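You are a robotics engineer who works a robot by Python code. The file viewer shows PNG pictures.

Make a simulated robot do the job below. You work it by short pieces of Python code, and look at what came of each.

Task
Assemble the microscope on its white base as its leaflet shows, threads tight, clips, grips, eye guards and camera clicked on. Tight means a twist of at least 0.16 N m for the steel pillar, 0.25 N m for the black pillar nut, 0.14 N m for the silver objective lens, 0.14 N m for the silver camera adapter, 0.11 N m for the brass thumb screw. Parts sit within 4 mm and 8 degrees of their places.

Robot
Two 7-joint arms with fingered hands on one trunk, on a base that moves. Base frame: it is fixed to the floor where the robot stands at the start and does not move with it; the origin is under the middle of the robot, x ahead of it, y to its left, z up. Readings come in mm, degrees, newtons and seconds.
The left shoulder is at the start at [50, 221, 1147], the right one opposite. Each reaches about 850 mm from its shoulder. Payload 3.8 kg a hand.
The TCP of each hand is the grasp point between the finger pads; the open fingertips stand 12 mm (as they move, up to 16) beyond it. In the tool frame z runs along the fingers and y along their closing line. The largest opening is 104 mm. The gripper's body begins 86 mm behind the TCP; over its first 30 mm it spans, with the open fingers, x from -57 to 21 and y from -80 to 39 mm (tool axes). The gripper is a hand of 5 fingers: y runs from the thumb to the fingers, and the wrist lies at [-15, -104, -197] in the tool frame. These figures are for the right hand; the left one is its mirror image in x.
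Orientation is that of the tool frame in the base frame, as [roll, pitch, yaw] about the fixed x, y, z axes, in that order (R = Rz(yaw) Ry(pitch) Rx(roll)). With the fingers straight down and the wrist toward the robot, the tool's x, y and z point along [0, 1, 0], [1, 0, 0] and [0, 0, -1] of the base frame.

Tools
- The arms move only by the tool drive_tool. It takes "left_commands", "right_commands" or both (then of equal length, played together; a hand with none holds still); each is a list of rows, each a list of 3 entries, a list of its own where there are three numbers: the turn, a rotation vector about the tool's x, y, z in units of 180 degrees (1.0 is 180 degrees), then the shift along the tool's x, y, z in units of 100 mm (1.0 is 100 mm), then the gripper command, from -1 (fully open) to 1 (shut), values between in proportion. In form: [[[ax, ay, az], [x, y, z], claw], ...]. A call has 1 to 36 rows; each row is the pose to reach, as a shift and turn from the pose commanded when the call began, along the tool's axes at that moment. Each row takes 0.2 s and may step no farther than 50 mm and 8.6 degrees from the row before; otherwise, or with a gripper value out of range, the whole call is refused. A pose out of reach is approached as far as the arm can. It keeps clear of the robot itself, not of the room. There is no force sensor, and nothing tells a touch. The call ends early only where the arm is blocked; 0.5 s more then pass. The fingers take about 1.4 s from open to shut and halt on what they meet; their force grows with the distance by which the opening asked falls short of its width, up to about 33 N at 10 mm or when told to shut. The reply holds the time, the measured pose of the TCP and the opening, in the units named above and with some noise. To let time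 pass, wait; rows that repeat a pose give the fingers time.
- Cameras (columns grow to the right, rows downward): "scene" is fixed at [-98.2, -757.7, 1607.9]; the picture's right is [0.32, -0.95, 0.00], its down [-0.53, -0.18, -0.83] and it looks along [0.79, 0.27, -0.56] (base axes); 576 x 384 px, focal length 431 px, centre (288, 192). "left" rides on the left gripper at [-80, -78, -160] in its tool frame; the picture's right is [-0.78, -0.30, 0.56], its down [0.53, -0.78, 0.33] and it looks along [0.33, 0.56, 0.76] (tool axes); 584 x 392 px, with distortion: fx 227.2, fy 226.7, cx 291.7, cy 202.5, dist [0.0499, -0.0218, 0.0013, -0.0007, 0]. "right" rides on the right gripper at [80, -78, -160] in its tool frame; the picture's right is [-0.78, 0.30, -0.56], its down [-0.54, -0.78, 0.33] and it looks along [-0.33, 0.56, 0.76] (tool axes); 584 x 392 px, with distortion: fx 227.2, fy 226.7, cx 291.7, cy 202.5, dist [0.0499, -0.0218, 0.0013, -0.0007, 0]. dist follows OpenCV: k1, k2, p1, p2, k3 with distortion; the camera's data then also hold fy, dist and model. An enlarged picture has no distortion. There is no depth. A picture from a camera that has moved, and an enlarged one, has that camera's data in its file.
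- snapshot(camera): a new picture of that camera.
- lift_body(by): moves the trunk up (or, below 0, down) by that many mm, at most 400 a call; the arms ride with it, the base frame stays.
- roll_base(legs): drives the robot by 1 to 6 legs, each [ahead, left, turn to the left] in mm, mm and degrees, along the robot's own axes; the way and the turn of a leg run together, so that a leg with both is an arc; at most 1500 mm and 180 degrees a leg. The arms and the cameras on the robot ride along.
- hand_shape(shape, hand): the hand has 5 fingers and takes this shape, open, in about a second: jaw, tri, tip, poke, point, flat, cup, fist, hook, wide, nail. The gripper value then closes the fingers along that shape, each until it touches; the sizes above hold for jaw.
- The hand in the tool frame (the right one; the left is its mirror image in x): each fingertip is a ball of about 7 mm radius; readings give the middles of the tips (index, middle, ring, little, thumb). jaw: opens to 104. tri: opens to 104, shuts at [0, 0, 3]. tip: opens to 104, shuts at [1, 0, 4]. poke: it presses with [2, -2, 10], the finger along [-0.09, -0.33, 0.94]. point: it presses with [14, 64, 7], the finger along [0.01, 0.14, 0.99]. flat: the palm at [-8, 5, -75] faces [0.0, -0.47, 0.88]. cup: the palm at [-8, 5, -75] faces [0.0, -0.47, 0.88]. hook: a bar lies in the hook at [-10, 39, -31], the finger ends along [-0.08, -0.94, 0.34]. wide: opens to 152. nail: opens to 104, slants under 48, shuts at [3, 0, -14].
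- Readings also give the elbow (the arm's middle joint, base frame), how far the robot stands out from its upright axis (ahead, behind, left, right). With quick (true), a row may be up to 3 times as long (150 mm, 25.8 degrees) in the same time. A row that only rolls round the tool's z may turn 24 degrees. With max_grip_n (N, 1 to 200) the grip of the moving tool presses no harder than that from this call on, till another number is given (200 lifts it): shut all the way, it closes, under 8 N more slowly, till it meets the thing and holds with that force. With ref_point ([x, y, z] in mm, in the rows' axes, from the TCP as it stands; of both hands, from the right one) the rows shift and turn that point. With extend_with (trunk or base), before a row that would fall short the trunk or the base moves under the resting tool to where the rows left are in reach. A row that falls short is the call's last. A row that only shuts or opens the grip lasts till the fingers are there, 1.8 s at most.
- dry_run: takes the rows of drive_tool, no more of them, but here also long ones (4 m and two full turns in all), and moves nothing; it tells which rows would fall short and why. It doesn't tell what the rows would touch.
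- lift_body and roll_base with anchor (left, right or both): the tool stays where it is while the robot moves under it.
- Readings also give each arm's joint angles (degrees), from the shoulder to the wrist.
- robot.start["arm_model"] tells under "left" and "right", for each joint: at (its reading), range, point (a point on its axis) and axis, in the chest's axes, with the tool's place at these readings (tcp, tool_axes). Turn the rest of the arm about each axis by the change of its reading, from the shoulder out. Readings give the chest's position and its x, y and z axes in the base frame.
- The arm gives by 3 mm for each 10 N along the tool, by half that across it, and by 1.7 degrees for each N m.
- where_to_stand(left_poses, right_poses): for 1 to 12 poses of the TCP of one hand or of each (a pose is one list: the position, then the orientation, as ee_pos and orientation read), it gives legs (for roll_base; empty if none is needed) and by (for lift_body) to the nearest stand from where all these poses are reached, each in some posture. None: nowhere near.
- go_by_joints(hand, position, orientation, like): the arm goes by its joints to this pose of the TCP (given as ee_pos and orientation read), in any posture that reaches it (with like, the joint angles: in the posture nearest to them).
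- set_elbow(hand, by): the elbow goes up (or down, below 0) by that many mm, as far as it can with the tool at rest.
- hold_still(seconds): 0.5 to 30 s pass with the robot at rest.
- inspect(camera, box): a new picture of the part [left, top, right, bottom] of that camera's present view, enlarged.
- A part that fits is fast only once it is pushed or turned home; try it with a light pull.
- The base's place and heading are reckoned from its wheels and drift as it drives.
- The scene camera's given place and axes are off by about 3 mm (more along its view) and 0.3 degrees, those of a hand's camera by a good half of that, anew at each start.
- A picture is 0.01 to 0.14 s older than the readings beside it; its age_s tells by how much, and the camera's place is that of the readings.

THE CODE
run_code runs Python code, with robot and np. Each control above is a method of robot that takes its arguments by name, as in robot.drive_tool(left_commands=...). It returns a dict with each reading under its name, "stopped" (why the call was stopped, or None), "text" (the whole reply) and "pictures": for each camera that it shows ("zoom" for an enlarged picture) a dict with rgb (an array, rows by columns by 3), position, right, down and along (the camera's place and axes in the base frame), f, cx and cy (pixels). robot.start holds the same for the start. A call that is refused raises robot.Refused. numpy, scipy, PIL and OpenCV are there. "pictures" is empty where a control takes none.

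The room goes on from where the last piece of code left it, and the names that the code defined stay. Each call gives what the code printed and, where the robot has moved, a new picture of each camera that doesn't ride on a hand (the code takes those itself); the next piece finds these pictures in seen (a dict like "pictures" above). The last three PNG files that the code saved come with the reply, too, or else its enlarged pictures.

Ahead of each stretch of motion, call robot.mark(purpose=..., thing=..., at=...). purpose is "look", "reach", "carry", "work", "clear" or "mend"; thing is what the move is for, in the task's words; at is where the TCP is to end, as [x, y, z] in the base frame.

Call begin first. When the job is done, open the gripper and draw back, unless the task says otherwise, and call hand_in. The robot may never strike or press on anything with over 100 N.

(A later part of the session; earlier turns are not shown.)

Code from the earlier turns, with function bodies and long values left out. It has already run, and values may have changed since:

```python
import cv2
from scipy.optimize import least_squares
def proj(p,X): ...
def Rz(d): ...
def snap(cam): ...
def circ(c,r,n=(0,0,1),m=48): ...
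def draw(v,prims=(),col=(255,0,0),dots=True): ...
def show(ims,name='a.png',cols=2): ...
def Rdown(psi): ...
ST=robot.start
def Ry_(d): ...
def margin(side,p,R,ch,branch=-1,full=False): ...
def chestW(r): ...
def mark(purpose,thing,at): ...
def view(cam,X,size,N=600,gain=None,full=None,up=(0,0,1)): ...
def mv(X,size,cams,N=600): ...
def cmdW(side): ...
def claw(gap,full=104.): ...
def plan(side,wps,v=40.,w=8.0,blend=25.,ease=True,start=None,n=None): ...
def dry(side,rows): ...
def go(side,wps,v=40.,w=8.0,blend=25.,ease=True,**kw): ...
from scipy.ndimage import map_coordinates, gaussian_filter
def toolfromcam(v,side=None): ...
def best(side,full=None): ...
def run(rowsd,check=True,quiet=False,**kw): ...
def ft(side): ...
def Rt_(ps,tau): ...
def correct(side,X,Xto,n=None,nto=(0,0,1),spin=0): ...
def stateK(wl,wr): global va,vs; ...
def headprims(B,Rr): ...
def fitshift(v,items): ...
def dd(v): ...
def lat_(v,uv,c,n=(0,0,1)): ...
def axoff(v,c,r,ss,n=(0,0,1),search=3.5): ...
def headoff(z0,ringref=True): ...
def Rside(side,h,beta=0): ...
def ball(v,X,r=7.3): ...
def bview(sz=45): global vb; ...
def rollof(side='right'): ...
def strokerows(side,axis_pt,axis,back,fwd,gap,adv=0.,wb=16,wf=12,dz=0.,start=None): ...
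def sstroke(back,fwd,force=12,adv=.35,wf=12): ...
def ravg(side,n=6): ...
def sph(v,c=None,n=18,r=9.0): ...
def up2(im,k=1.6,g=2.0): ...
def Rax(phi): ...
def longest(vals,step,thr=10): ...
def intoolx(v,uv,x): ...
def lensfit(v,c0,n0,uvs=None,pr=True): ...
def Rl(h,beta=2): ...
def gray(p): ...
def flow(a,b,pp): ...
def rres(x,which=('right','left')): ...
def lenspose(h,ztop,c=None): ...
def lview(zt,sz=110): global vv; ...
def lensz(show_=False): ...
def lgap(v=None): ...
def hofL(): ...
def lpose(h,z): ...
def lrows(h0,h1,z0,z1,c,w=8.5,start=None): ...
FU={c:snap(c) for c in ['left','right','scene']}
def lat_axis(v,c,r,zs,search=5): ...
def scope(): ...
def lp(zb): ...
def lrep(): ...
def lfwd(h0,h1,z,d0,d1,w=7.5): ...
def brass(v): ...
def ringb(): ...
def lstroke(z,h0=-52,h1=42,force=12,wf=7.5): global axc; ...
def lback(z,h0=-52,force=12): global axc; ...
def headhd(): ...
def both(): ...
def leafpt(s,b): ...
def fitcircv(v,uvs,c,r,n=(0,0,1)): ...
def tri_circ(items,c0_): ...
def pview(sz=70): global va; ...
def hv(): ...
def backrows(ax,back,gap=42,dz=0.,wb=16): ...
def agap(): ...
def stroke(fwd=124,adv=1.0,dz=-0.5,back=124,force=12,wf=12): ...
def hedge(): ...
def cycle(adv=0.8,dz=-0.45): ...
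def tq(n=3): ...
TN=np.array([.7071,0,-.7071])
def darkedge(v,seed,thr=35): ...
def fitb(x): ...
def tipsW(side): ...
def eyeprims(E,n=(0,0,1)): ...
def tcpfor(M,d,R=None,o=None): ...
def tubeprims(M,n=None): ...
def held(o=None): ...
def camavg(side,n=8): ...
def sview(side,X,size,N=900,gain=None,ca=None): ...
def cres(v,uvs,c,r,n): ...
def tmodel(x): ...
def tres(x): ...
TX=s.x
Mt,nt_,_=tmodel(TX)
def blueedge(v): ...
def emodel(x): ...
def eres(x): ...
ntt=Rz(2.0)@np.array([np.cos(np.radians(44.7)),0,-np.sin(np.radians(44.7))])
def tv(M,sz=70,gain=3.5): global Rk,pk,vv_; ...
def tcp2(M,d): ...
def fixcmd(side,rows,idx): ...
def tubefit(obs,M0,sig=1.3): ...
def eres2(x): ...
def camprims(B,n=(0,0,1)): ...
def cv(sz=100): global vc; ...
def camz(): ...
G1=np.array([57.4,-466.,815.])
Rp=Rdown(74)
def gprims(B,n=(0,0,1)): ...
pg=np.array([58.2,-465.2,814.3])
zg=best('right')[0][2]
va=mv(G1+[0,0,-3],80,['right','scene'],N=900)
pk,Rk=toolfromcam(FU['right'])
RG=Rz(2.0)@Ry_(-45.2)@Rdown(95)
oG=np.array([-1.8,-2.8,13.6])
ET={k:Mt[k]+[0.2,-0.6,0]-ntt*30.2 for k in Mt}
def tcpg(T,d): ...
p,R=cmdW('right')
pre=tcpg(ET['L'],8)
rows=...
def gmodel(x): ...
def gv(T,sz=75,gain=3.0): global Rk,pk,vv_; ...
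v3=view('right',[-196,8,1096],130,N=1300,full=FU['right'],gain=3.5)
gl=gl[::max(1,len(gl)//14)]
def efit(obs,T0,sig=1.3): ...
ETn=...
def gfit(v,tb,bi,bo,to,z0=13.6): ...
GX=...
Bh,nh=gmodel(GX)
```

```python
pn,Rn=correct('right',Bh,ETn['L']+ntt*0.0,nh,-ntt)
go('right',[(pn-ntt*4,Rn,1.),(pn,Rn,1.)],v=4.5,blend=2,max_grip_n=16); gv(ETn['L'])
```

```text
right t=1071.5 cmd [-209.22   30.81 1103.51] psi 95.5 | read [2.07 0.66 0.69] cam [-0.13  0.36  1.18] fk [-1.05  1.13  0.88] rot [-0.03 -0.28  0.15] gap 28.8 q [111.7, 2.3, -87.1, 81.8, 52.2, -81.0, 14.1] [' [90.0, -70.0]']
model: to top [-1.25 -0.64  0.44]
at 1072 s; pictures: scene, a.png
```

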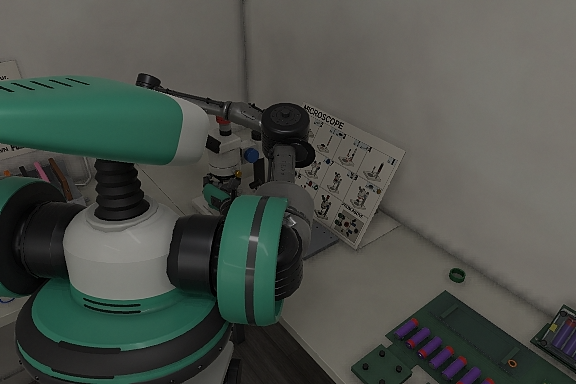

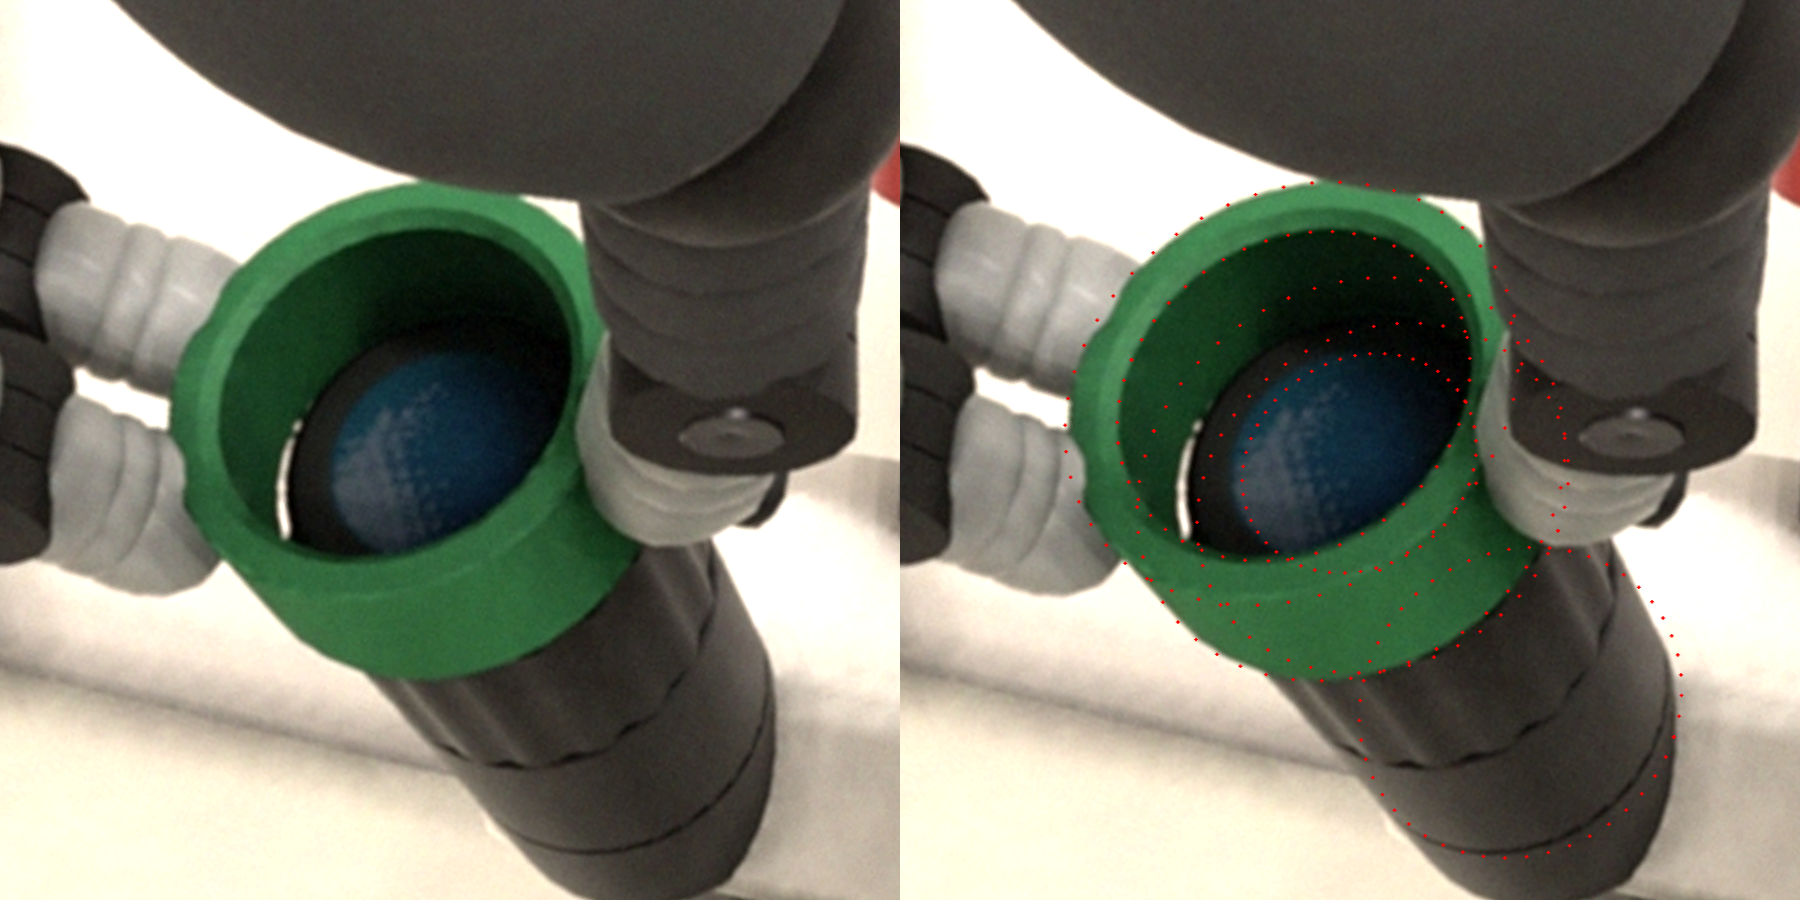

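```python
def gdepth(T):
    v=view('right',T+TN*20,75,N=900,gain=3.0); im=cv2.GaussianBlur(v['rgb'].astype(float),(0,0),1.5)
    d=v['position']-T; d-=ntt*(d@ntt); d/=np.linalg.norm(d); e=np.cross(ntt,d)
    def scan(r,ss,img):
        out=[]
        for s_ in ss:
            P=np.array([T+ntt*s_+r*(np.cos(t)*d+np.sin(t)*e) for t in np.radians(np.arange(-25,26,2.5))]); u=proj(v,P)-.5; out.append(map_coordinates(img,[u[:,1],u[:,0]],order=1).mean())
        return np.array(out)
    ss=np.arange(-12,16,.1); g=scan(18.8,ss,im[...,1]-im[...,0]); sg=ss[np.argmin(np.gradient(g))]
    ss=np.arange(46,62,.1); g=scan(17,ss,im.mean(2)); g=g-cv2.GaussianBlur(g[None],(0,0),15)[0]; sv=ss[np.argmin(g)]
    ss=np.arange(sv-32,sv-19,.1); g=scan(16.8,ss,im.mean(2)); g=g-cv2.GaussianBlur(g[None],(0,0),20)[0]; sk=ss[np.argmin(g)]
    return dict(guard_to_groove=round(sv-sg,1),seam_to_groove=round(sv-sk,1),groove=round(sv,1))
print(gdepth(ETn['L']))
p,R=cmdW('right'); mark('work','green eye guard',p+ntt*10)
go('right',[(p+ntt*6.5+R@[-.3,.5,0],R,1.)],v=2.5,max_grip_n=18); print(gdepth(ETn['L']),ft('right'),ringb(),hedge()); gv(ETn['L'])
```

```text
{'guard_to_groove': np.float64(50.6), 'seam_to_groove': np.float64(24.1), 'groove': np.float64(51.2)}
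right t=1072.9 cmd [-204.43   31.5  1099.12] psi 95.5 | read [-1.58 -0.12  0.58] cam [-2.    0.35  0.08] fk [-2.13 -1.1   1.  ] rot [-0.07 -0.32  0.21] gap 30.0 q [111.2, 2.7, -87.3, 81.8, 51.7, -80.4, 14.0] [' [90.0, -70.0]']
{'guard_to_groove': np.float64(46.4), 'seam_to_groove': np.float64(25.5), 'groove': np.float64(53.9)} [  8.7  19.    3.1  -7.9  21.6   3.5 -25.1  -3.7 -64.9   0.6 -24.4   1.3] 2.2 (np.int64(722), np.int64(396))
model: to top [-2.99 -1.37 -5.5 ]
at 1073 s; pictures: scene, a.png
```

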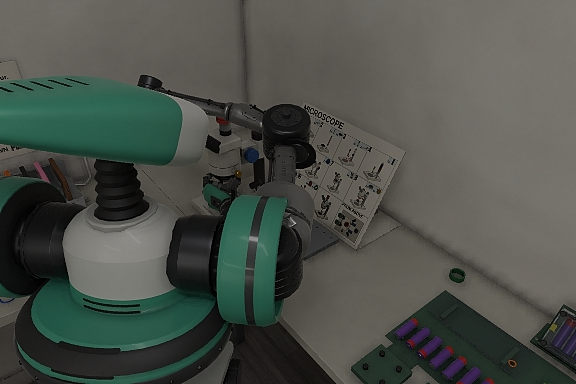

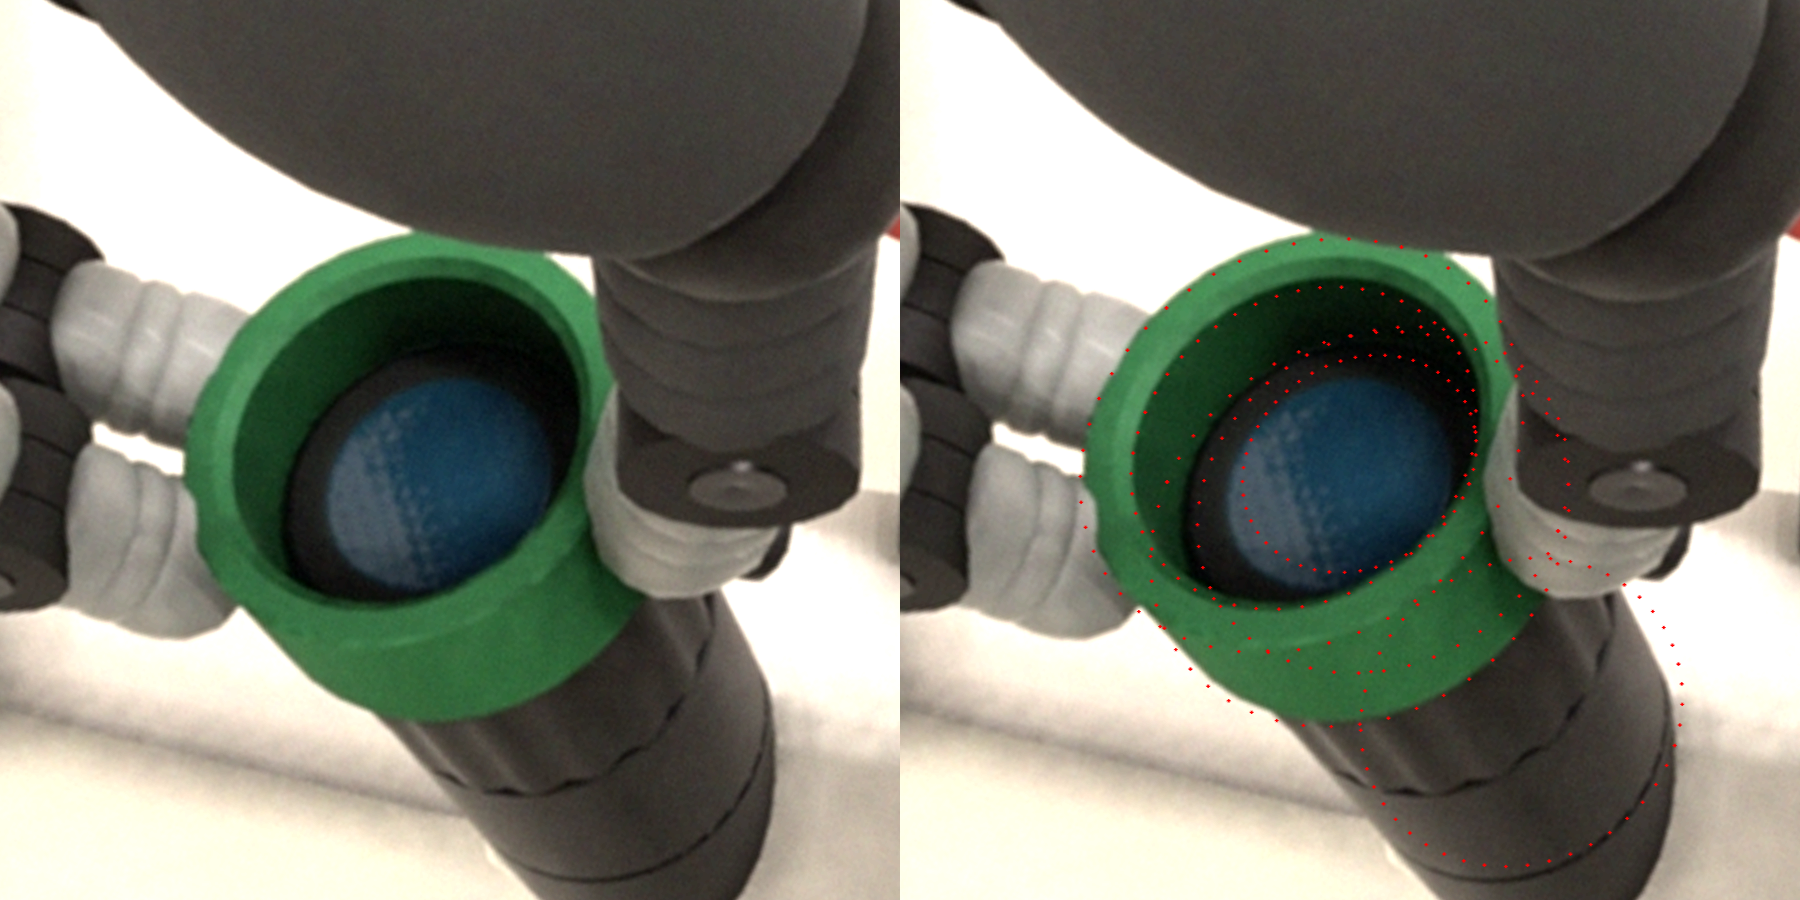

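```python
def gdepth2():
    global pk,Rk
    S_=snap('right'); pk,Rk=toolfromcam(S_); T,n=gmodel(GX); n=-n
    v=view('right',T+n*18,80,N=900,gain=3.0,full=S_,up=tuple(-Rk[:,2])); im=cv2.GaussianBlur(v['rgb'].astype(float),(0,0),1.5)
    d=v['position']-T; d-=n*(d@n); d/=np.linalg.norm(d); e=np.cross(n,d)
    def scan(r,ss,img):
        return np.array([map_coordinates(img,(proj(v,np.array([T+n*s_+r*(np.cos(t)*d+np.sin(t)*e) for t in np.radians(np.arange(-35,21,2.5))]))-.5).T[::-1],order=1).mean() for s_ in ss])
    ss=np.arange(-6,6,.05); g=scan(18.8,ss,im[...,1]-im[...,0]); sg=ss[np.argmin(np.gradient(g))]
    ss=np.arange(40,60,.05); g=scan(17,ss,im.mean(2)); g=g-cv2.GaussianBlur(g[None],(0,0),30)[0]; sv=ss[np.argmin(g)]
    ss=np.arange(sv-32,sv-19,.05); g=scan(16.8,ss,im.mean(2)); g=g-cv2.GaussianBlur(g[None],(0,0),40)[0]; sk=ss[np.argmin(g)]
    return 'guard edge %.2f | guard-seam %.2f guard-groove %.2f seam-groove %.2f'%(sg,sk-sg,sv-sg,sv-sk),v
print(gdepth2()[0])
p,R=cmdW('right')
go('right',[(p+ntt*4.0,R,1.)],v=2.0,max_grip_n=18); t_,v=gdepth2(); print(t_,ft('right'),ringb(),hedge()); gv(ETn['L']); show([v,hv()],'b.png')
```

```text
guard edge -0.30 | guard-seam 22.50 guard-groove 47.20 seam-groove 24.70
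right t=1073.9 cmd [-201.59   31.6  1096.3 ] psi 95.5 | read [-4.06 -0.23  3.1 ] cam [-4.38  0.2   2.62] fk [-4.97 -0.86  3.53] rot [-0.05 -0.37  0.25] gap 30.6 q [112.3, 2.8, -88.6, 81.8, 52.8, -79.4, 14.6] [' [90.0, -70.0]']
guard edge -0.35 | guard-seam 22.65 guard-groove 47.50 seam-groove 24.85 [  8.7  19.    3.1  -7.9  21.6   3.5 -25.1  -3.7 -64.9   0.1 -24.    1.6] 2.2 (np.int64(731), np.int64(396))
model: to top [-2.87 -1.3  -6.02]
at 1074 s; pictures: scene, a.png, b.png
```

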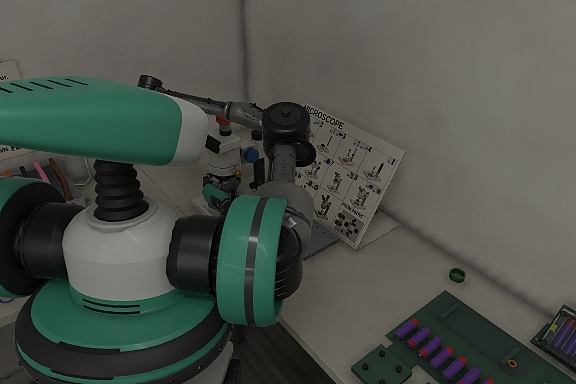

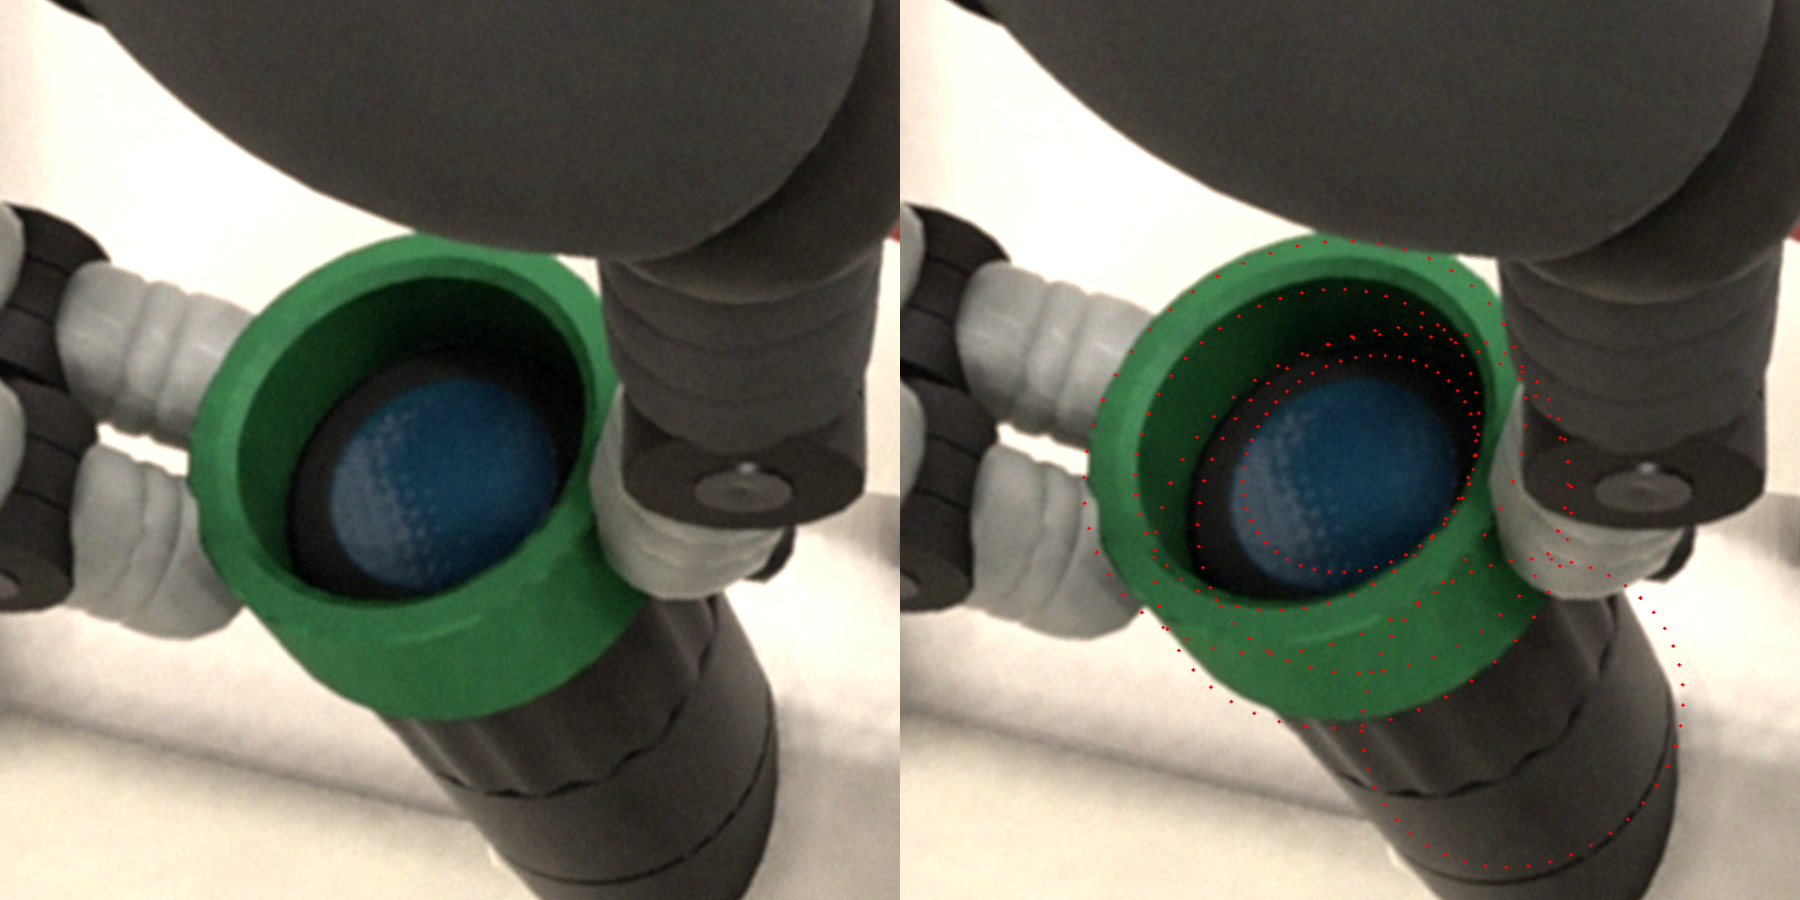

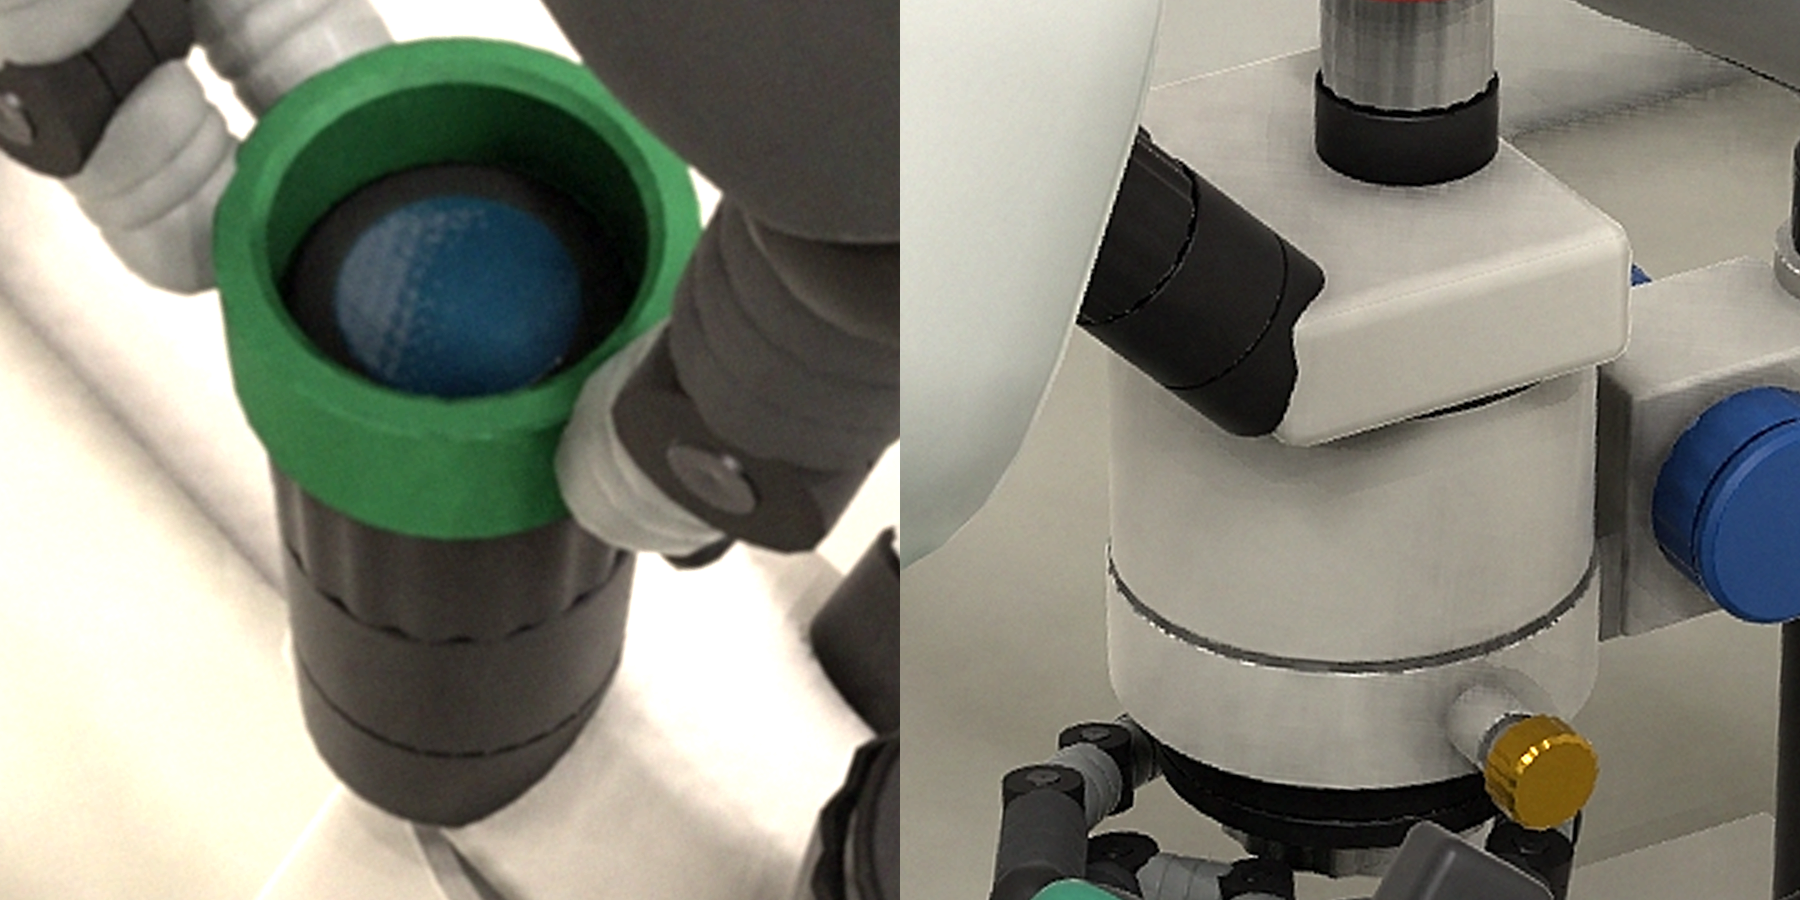

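```python
p,R=cmdW('right'); PUSH_L=(p,R)
go('right',[(p-ntt*11.0,R,1.)],v=4.0,max_grip_n=18); t_,v=gdepth2(); print(t_,ft('right'),ringb(),hedge()); show([v,hv()],'b.png')
```

```text
right t=1075.2 cmd [-209.41   31.32 1104.04] psi 95.5 | read [0.87 0.43 0.06] cam [2.   0.23 0.69] fk [0.62 0.63 0.2 ] rot [-0.12 -0.29  0.1 ] gap 30.5 q [112.7, 2.2, -88.0, 81.5, 53.3, -80.3, 14.5] [' [90.0, -70.0]']
guard edge 0.45 | guard-seam 24.10 guard-groove 52.10 seam-groove 28.00 [  8.7  19.    3.1  -7.9  21.6   3.5 -25.1  -3.7 -64.9   0.5 -24.    1.9] 2.2 (np.int64(723), np.int64(396))
at 1075 s; pictures: scene, b.png
```

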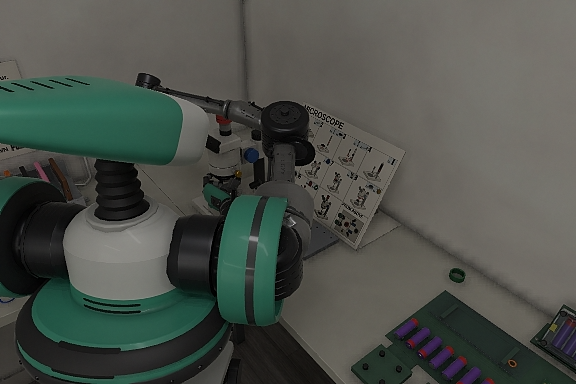

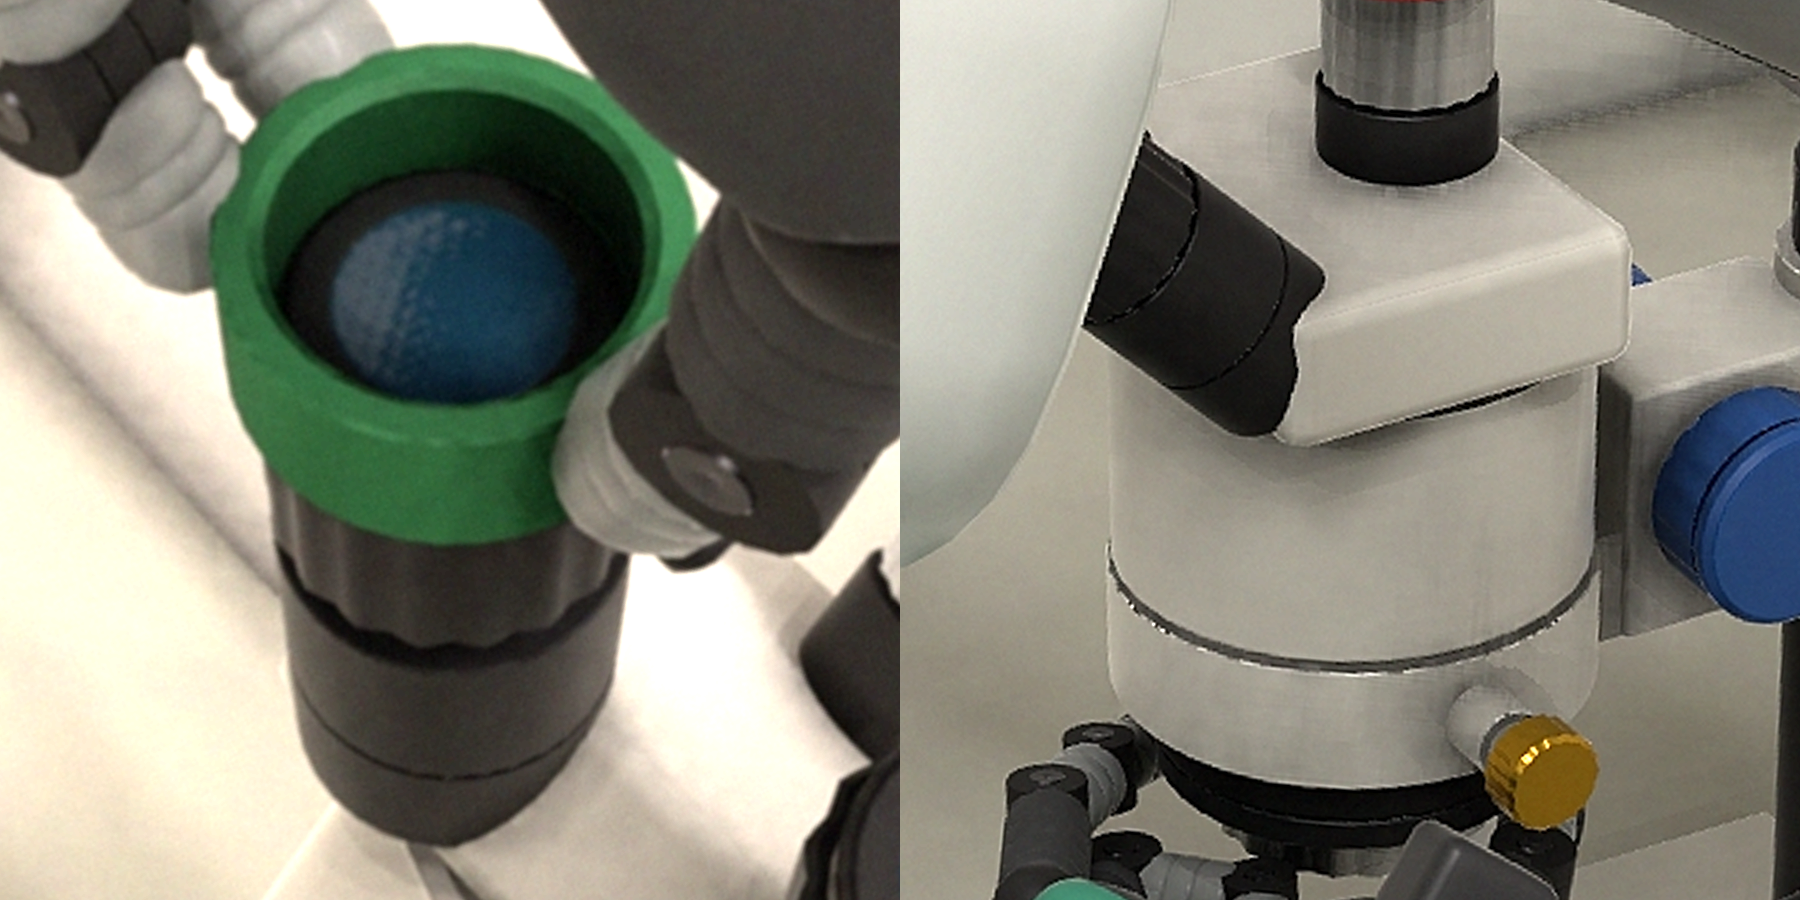

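```python
p,R=PUSH_L
go('right',[(p+ntt*1.8,R,1.)],v=3.5,max_grip_n=18); t_,v=gdepth2(); print(t_,ft('right'),ringb(),hedge()); show([v,hv()],'b.png')
```

```text
right t=1076.7 cmd [-200.31   31.64 1095.04] psi 95.5 | read [-4.33  0.39  3.66] cam [-3.1   1.29  5.47] fk [-3.71  0.4   5.18] rot [ 0.12 -0.44  0.32] gap 30.5 q [112.0, 2.8, -88.4, 81.6, 52.5, -79.5, 14.4] [' [90.0, -70.0]']
guard edge -0.30 | guard-seam 23.10 guard-groove 48.15 seam-groove 25.05 [  8.7  19.    3.1  -7.9  21.6   3.5 -25.1  -3.7 -64.9   0.5 -24.    1.9] 2.2 (np.int64(731), np.int64(395))
at 1077 s; pictures: scene, b.png
```

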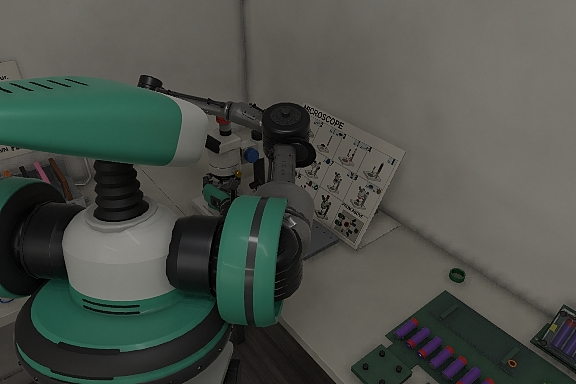

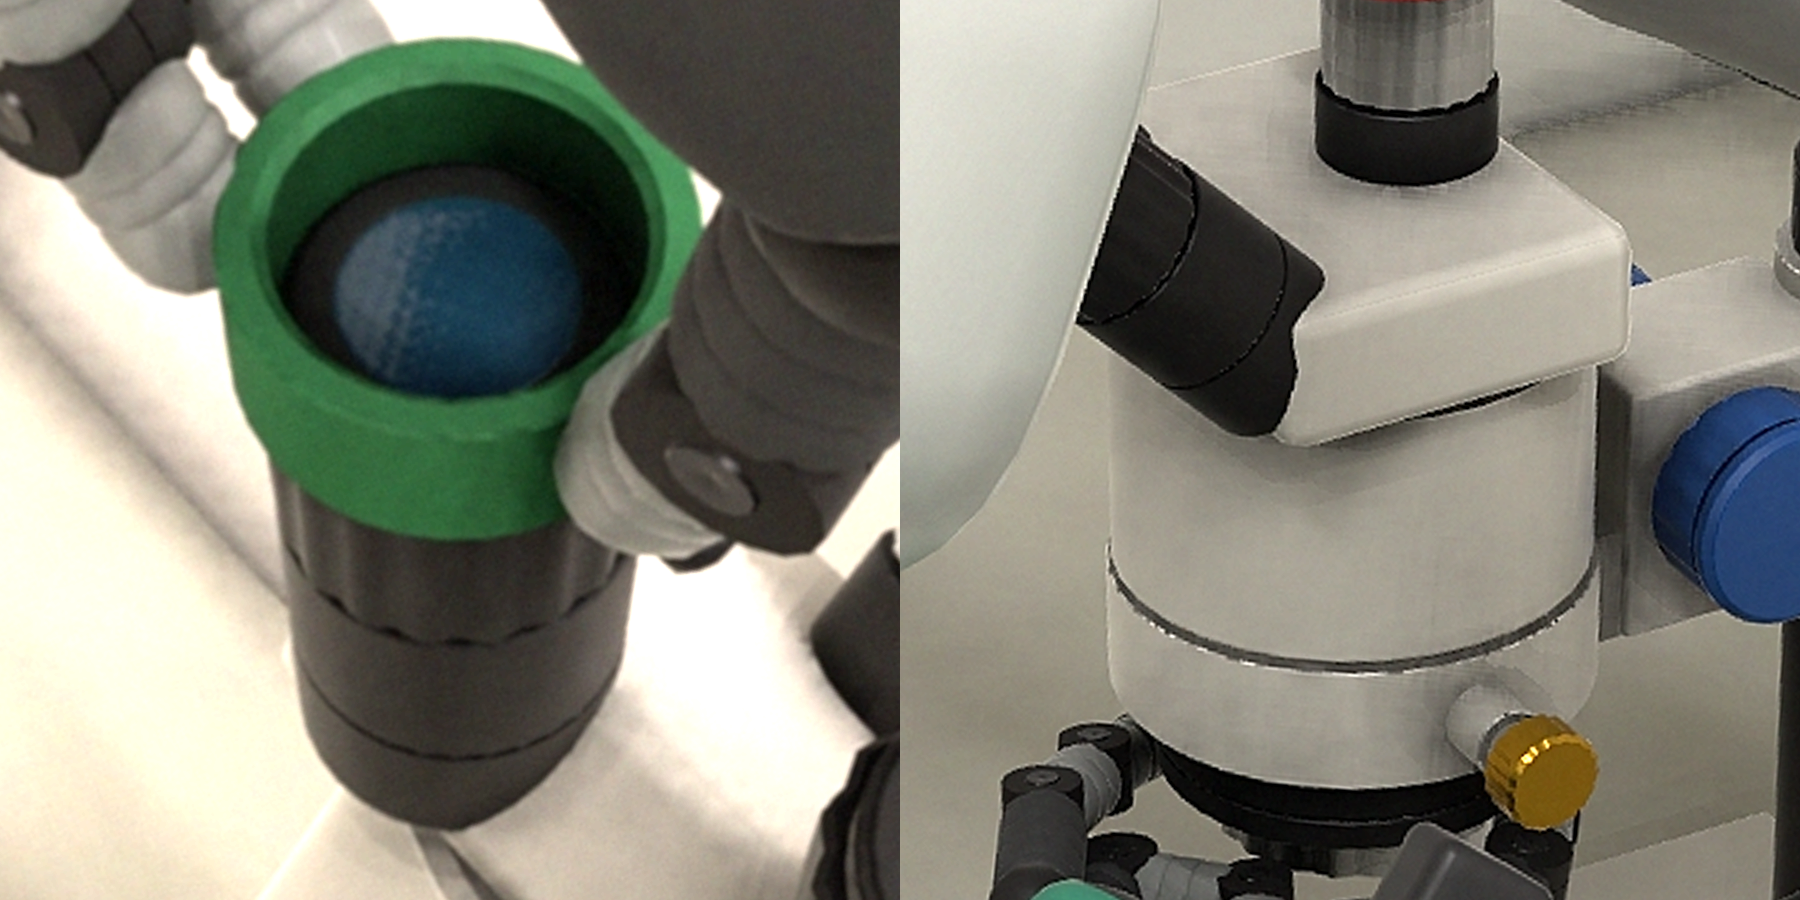

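```python
G2=np.array([197.3,-607.2,811.6]); Rp=Rt_(80,10); print(Rp.round(2)); oP=np.array([-0.7,-1.5,3.6]); pg=G2-Rp@oP
p,R=cmdW('right'); mark('clear','green eye guard',p-ntt*45)
run({'right':[(p-ntt*5.5,R,1.0),(p-ntt*6.0,R,claw(48))]},max_grip_n=18,quiet=True)
rows=plan('right',[(p-ntt*42+[0,-2,0],R,claw(52)),(np.array([-200,-90,1165.]),Ry_(-36)@Rdown(90),None),(np.array([-55,-260,1120.]),Ry_(-20)@Rdown(84),None),(np.array([140,-560,965.]),Rp,claw(54)),(pg+[-8,-1,85],Rp,claw(54)),(pg+[-2,-1,28],Rp,claw(54))],v=[20,40,44,45,34,18],blend=40)
print(len(rows),dry('right',rows)[:30],[int(margin('right',r_[0],r_[1],chestW(ST))) for r_ in rows])
mark('reach','green eye guard',pg)
run({'right':rows},max_grip_n=14)
print(ringb(),hedge(),camz())
FU.update({c:snap(c) for c in ['right','scene']})
va=mv(G2+[0,0,12],120,['right','scene'],N=900); show([draw(v,gprims(np.r_[G2[:2],801.5])+[ball(v,t) for t in tipsW('right')]) for v in va],'a.png')
```

```text
[[-0.97  0.17  0.17]
 [ 0.17  0.98 -0.03]
 [-0.17  0.   -0.98]]
27 every row is in reach
right fi [25, 24, 26, 25, 29, 36, 31, 26, 23, 21, 20, 19, 18, 19, 21, 24, 28, 34, 40, 40, 42, 44, 42, 44, 47, 49, 50]
right t=1084.1 cmd [ 194.27 -606.49  843.02] psi 80.0 | read [-0.27  2.11  0.18] cam [ 0.78  2.03 -0.54] fk [0.46 2.08 0.2 ] rot [ 0.22 -0.16 -0.04] gap 52.8 q [83.6, 95.6, -96.3, 71.7, 135.5, -49.2, -83.6] [' [30.0, -70.0]']
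2.2 (np.int64(722), np.int64(394)) (np.float64(-72.14), np.float64(-65.25))
at 1084 s; pictures: scene, a.png
```

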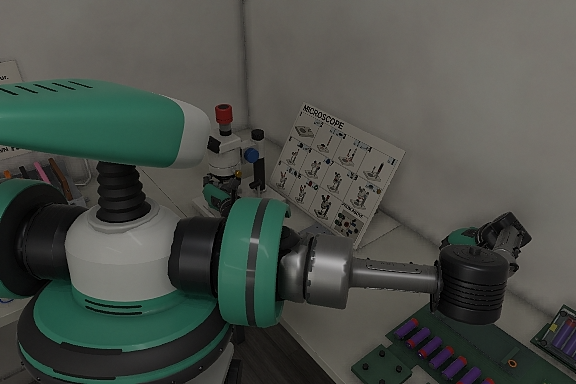

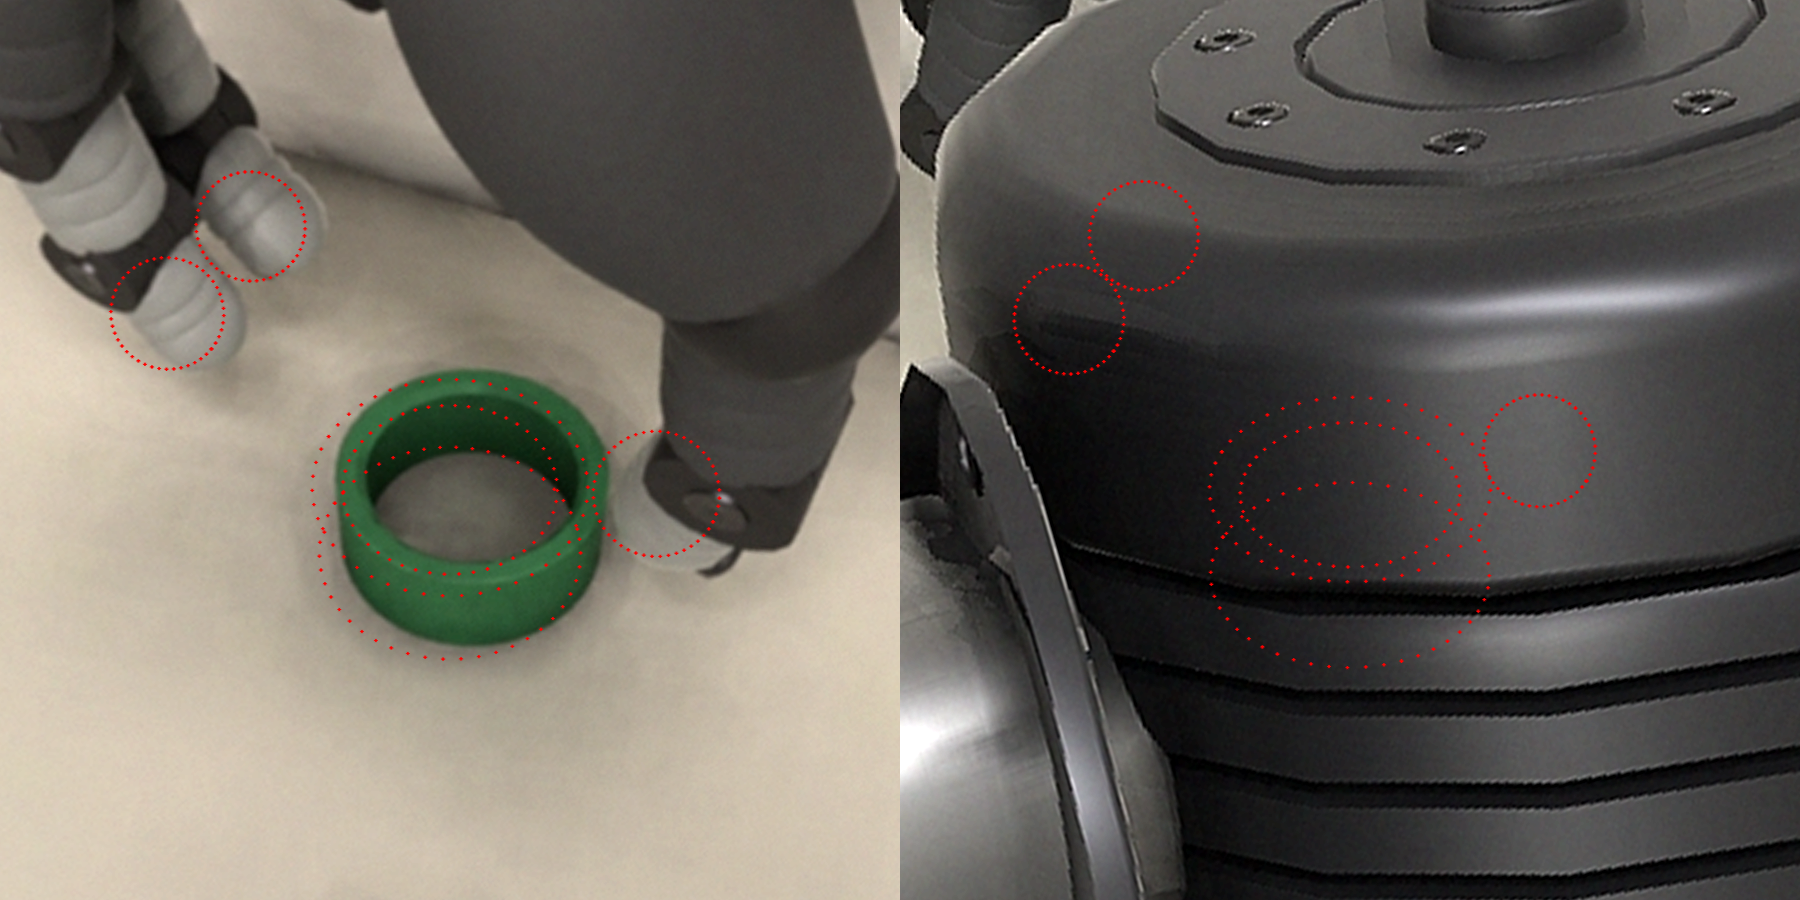

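```python
pg2=pg+[0.9,-1.0,0.2]
rows=plan('right',[(pg2+[0,0,16],Rp,claw(54)),(pg2,Rp,claw(50))],v=13,blend=6); rows.append((pg2,Rp,1.0))
run({'right':rows},max_grip_n=14); print(ft('right')); zg=best('right')[0][2]; print(zg)
FU.update({c:snap(c) for c in ['right','scene']})
va=[view('right',G2,80,N=900,full=FU['right'])]; show([va[0],draw(va[0],gprims(np.r_[G2[:2],801.5])+[ball(va[0],t) for t in tipsW('right')])],'a.png')
```

```text
right t=1086.5 cmd [ 197.17 -606.49  815.22] psi 80.0 | read [ 0.13  1.64 -0.12] cam [1.4  0.92 0.55] fk [0.06 0.56 0.82] rot [ 0.22 -0.22 -0.09] gap 29.8 q [81.5, 93.0, -99.2, 68.5, 141.1, -46.6, -88.7] [' [30.0, -60.0]']
[  8.6  18.3   4.2  -9.   20.5   4.1 -25.1  -7.  -56.8  -0.6 -25.7   2.6]
815.5446288461534
at 1086 s; pictures: scene, a.png
```

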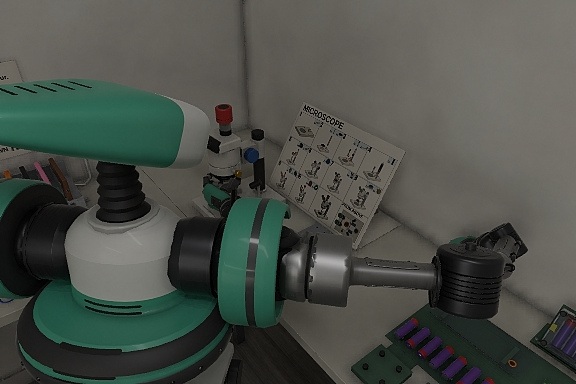

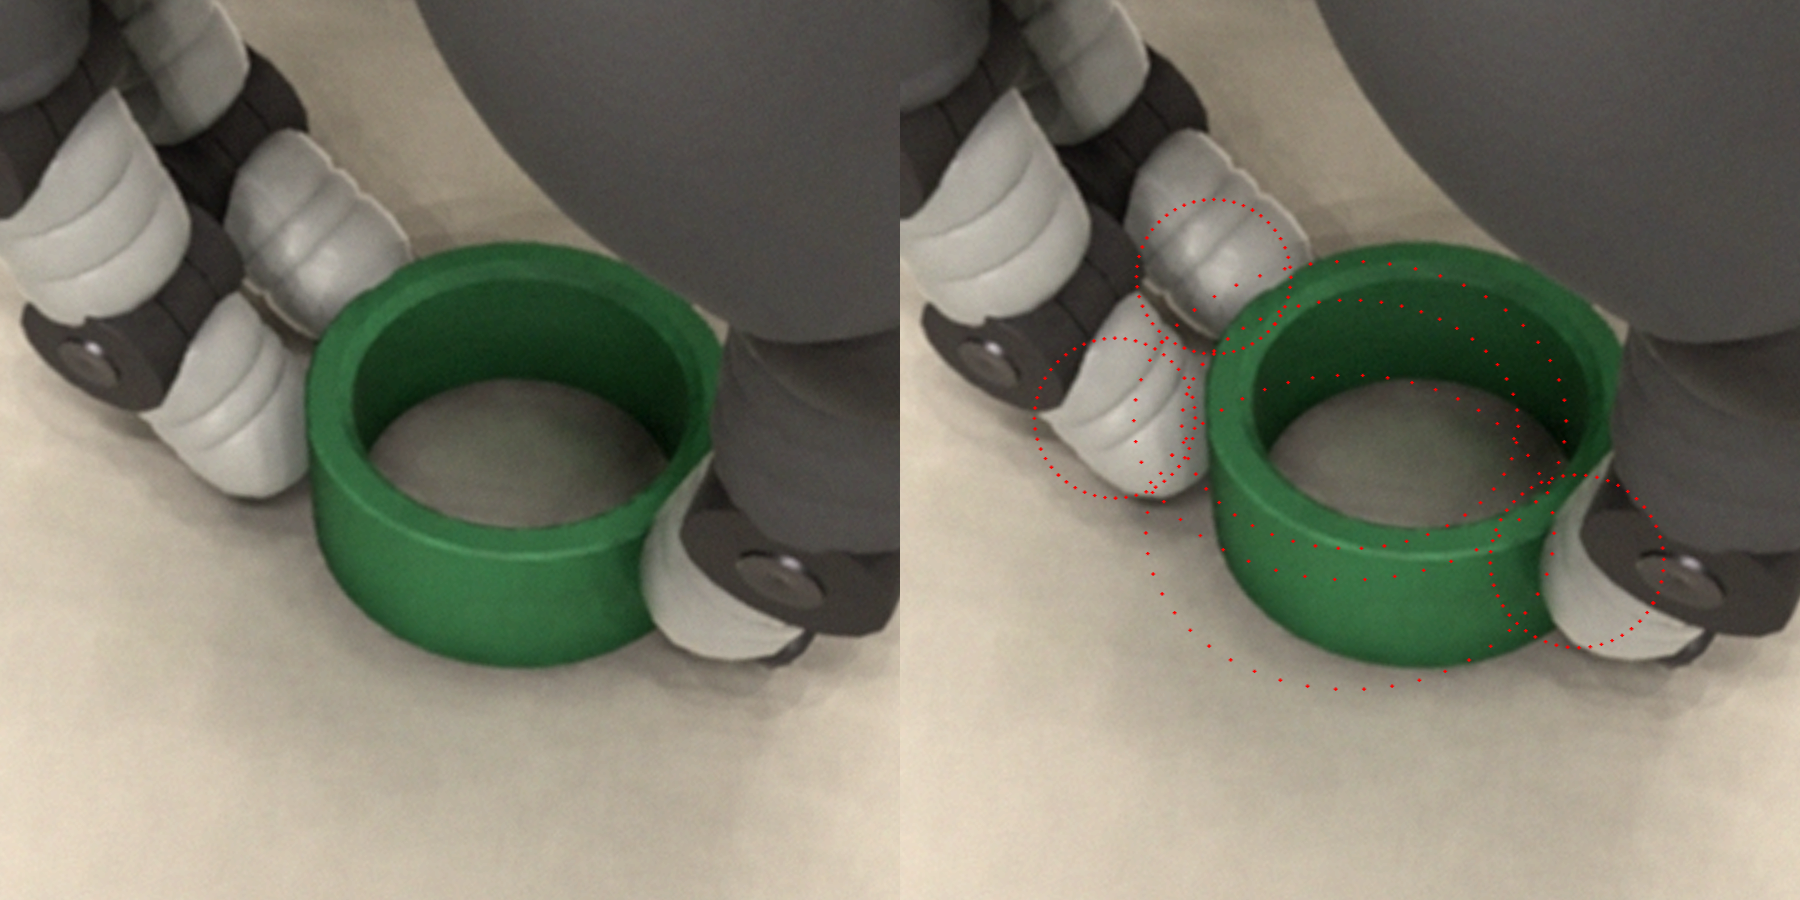

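```python
def gfit(v,tb,bi,bo,to,X0):
    def r_(x):
        B,n=gmodel(x); return np.r_[cres(v,tb,B+n*14.2,14.88,n),cres(v,bi,B+n*.97,14.88,n),cres(v,bo,B+n*.3,18.8,n),cres(v,to,B+n*14.9,18.8,n),(x[2]-X0[2])/.8*.3,(x[3:5]-X0[3:5])/.03*.3]
    s=least_squares(r_,X0[:5],x_scale=[1,1,1,.02,.02],loss='soft_l1',f_scale=.3); print('guard',s.x.round(3),s.fun.round(1)); return s.x
pk,Rk=toolfromcam(FU['right'])
GX=gfit(va[0],[(353,400),(375,345),(440,295),(520,279),(600,296),(660,338),(686,400),(665,465),(600,513),(525,528),(450,515),(385,475)],[(372,447),(415,402),(470,382),(520,378),(585,390),(640,423),(665,456)],[(330,565),(390,630),(460,660),(530,667),(600,655),(650,630)],[(306,400),(320,340),(420,258),(515,240),(610,256),(680,295)],np.array([-.6,-4.5,13.3,-.176,0]))
RG2=Rz(2.0)@Ry_(-45.2)@Rdown(108)@Ry_(-10); print(RG2@[.174,0,.985],ntt)
def tcpg2(T,d): return T-ntt*d-RG2@GX[:3]-[0.6,0.5,1.0]
p,R=cmdW('right'); pre=tcpg2(ETn['R'],8)
rows=plan('right',[(p+[-8,0,60],R,1.),(np.array([120,-520,980.]),Rt_(80,8),1.),(np.array([-45,-255,1120.]),Ry_(-18)@Rt_(88,6),1.),(np.array([-190,-110,1160.]),Ry_(-38)@Rt_(102,9),1.),(tcpg2(ETn['R'],40)+[0,-8,0],RG2,1.),(pre,RG2,1.)],v=[25,44,44,40,30,13],blend=45)
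print(len(rows),dry('right',rows)[:30],[int(margin('right',r_[0],r_[1],chestW(ST))) for r_ in rows])
```

```text
guard [-1.54 -5.93 13.57 -0.18  0.  ] [ 0.2  0.5  0.2  0.   0.2  0.3  0.4  0.4  0.2  0.   0.1  0.1  0.1 -0.1 -0.   0.   0.   0.1  0.2  0.2 -0.  -0.2 -0.2 -0.2 -0.   0.1 -0.  -0.2 -0.3 -0.3 -0.2
  0.1 -0.   0. ]
[ 0.71  0.02 -0.71] [ 0.71  0.02 -0.7 ]
26 every row is in reach
right fi [52, 48, 45, 43, 43, 42, 41, 35, 29, 25, 22, 21, 20, 21, 21, 21, 23, 25, 28, 32, 33, 24, 23, 24, 25, 26]
at 1086 s; pictures: scene
```

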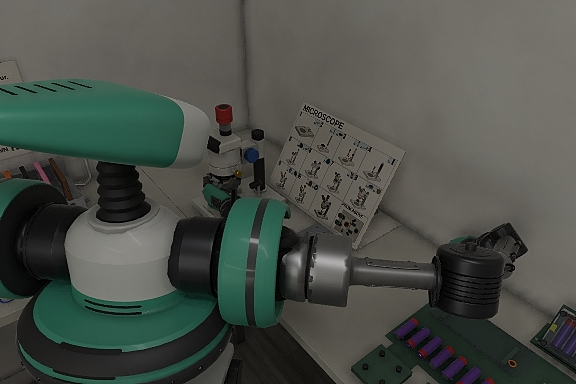

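```python
mark('carry','green eye guard',tcpg2(ETn['R'],-6))
run({'right':rows},max_grip_n=14); print(ft('right'),ringb(),hedge())
gv(ETn['R'])
v3=view('right',[-198,-6,1096],130,N=1300,full=FU['right'],gain=3.5); show([v3],'b.png')
```

```text
right t=1092.1 cmd [-215.08  -32.53 1107.54] psi 104.9 | read [-1.23 -0.62 -0.44] cam [0.43 0.42 0.14] fk [-0.02 -0.76 -1.4 ] rot [ 0.22 -0.12 -0.18] gap 27.8 q [113.8, 11.8, -87.7, 101.0, 53.0, -85.6, 6.1] [' [110.0, -100.0]']
[  8.9  17.    4.2  -9.   20.5   4.1 -26.3  -3.5 -66.1  -0.1 -23.6   3.1] 2.2 (np.int64(722), np.int64(394))
model: to top [ 0.61 -0.18  7.52]
at 1092 s; pictures: scene, a.png, b.png
```

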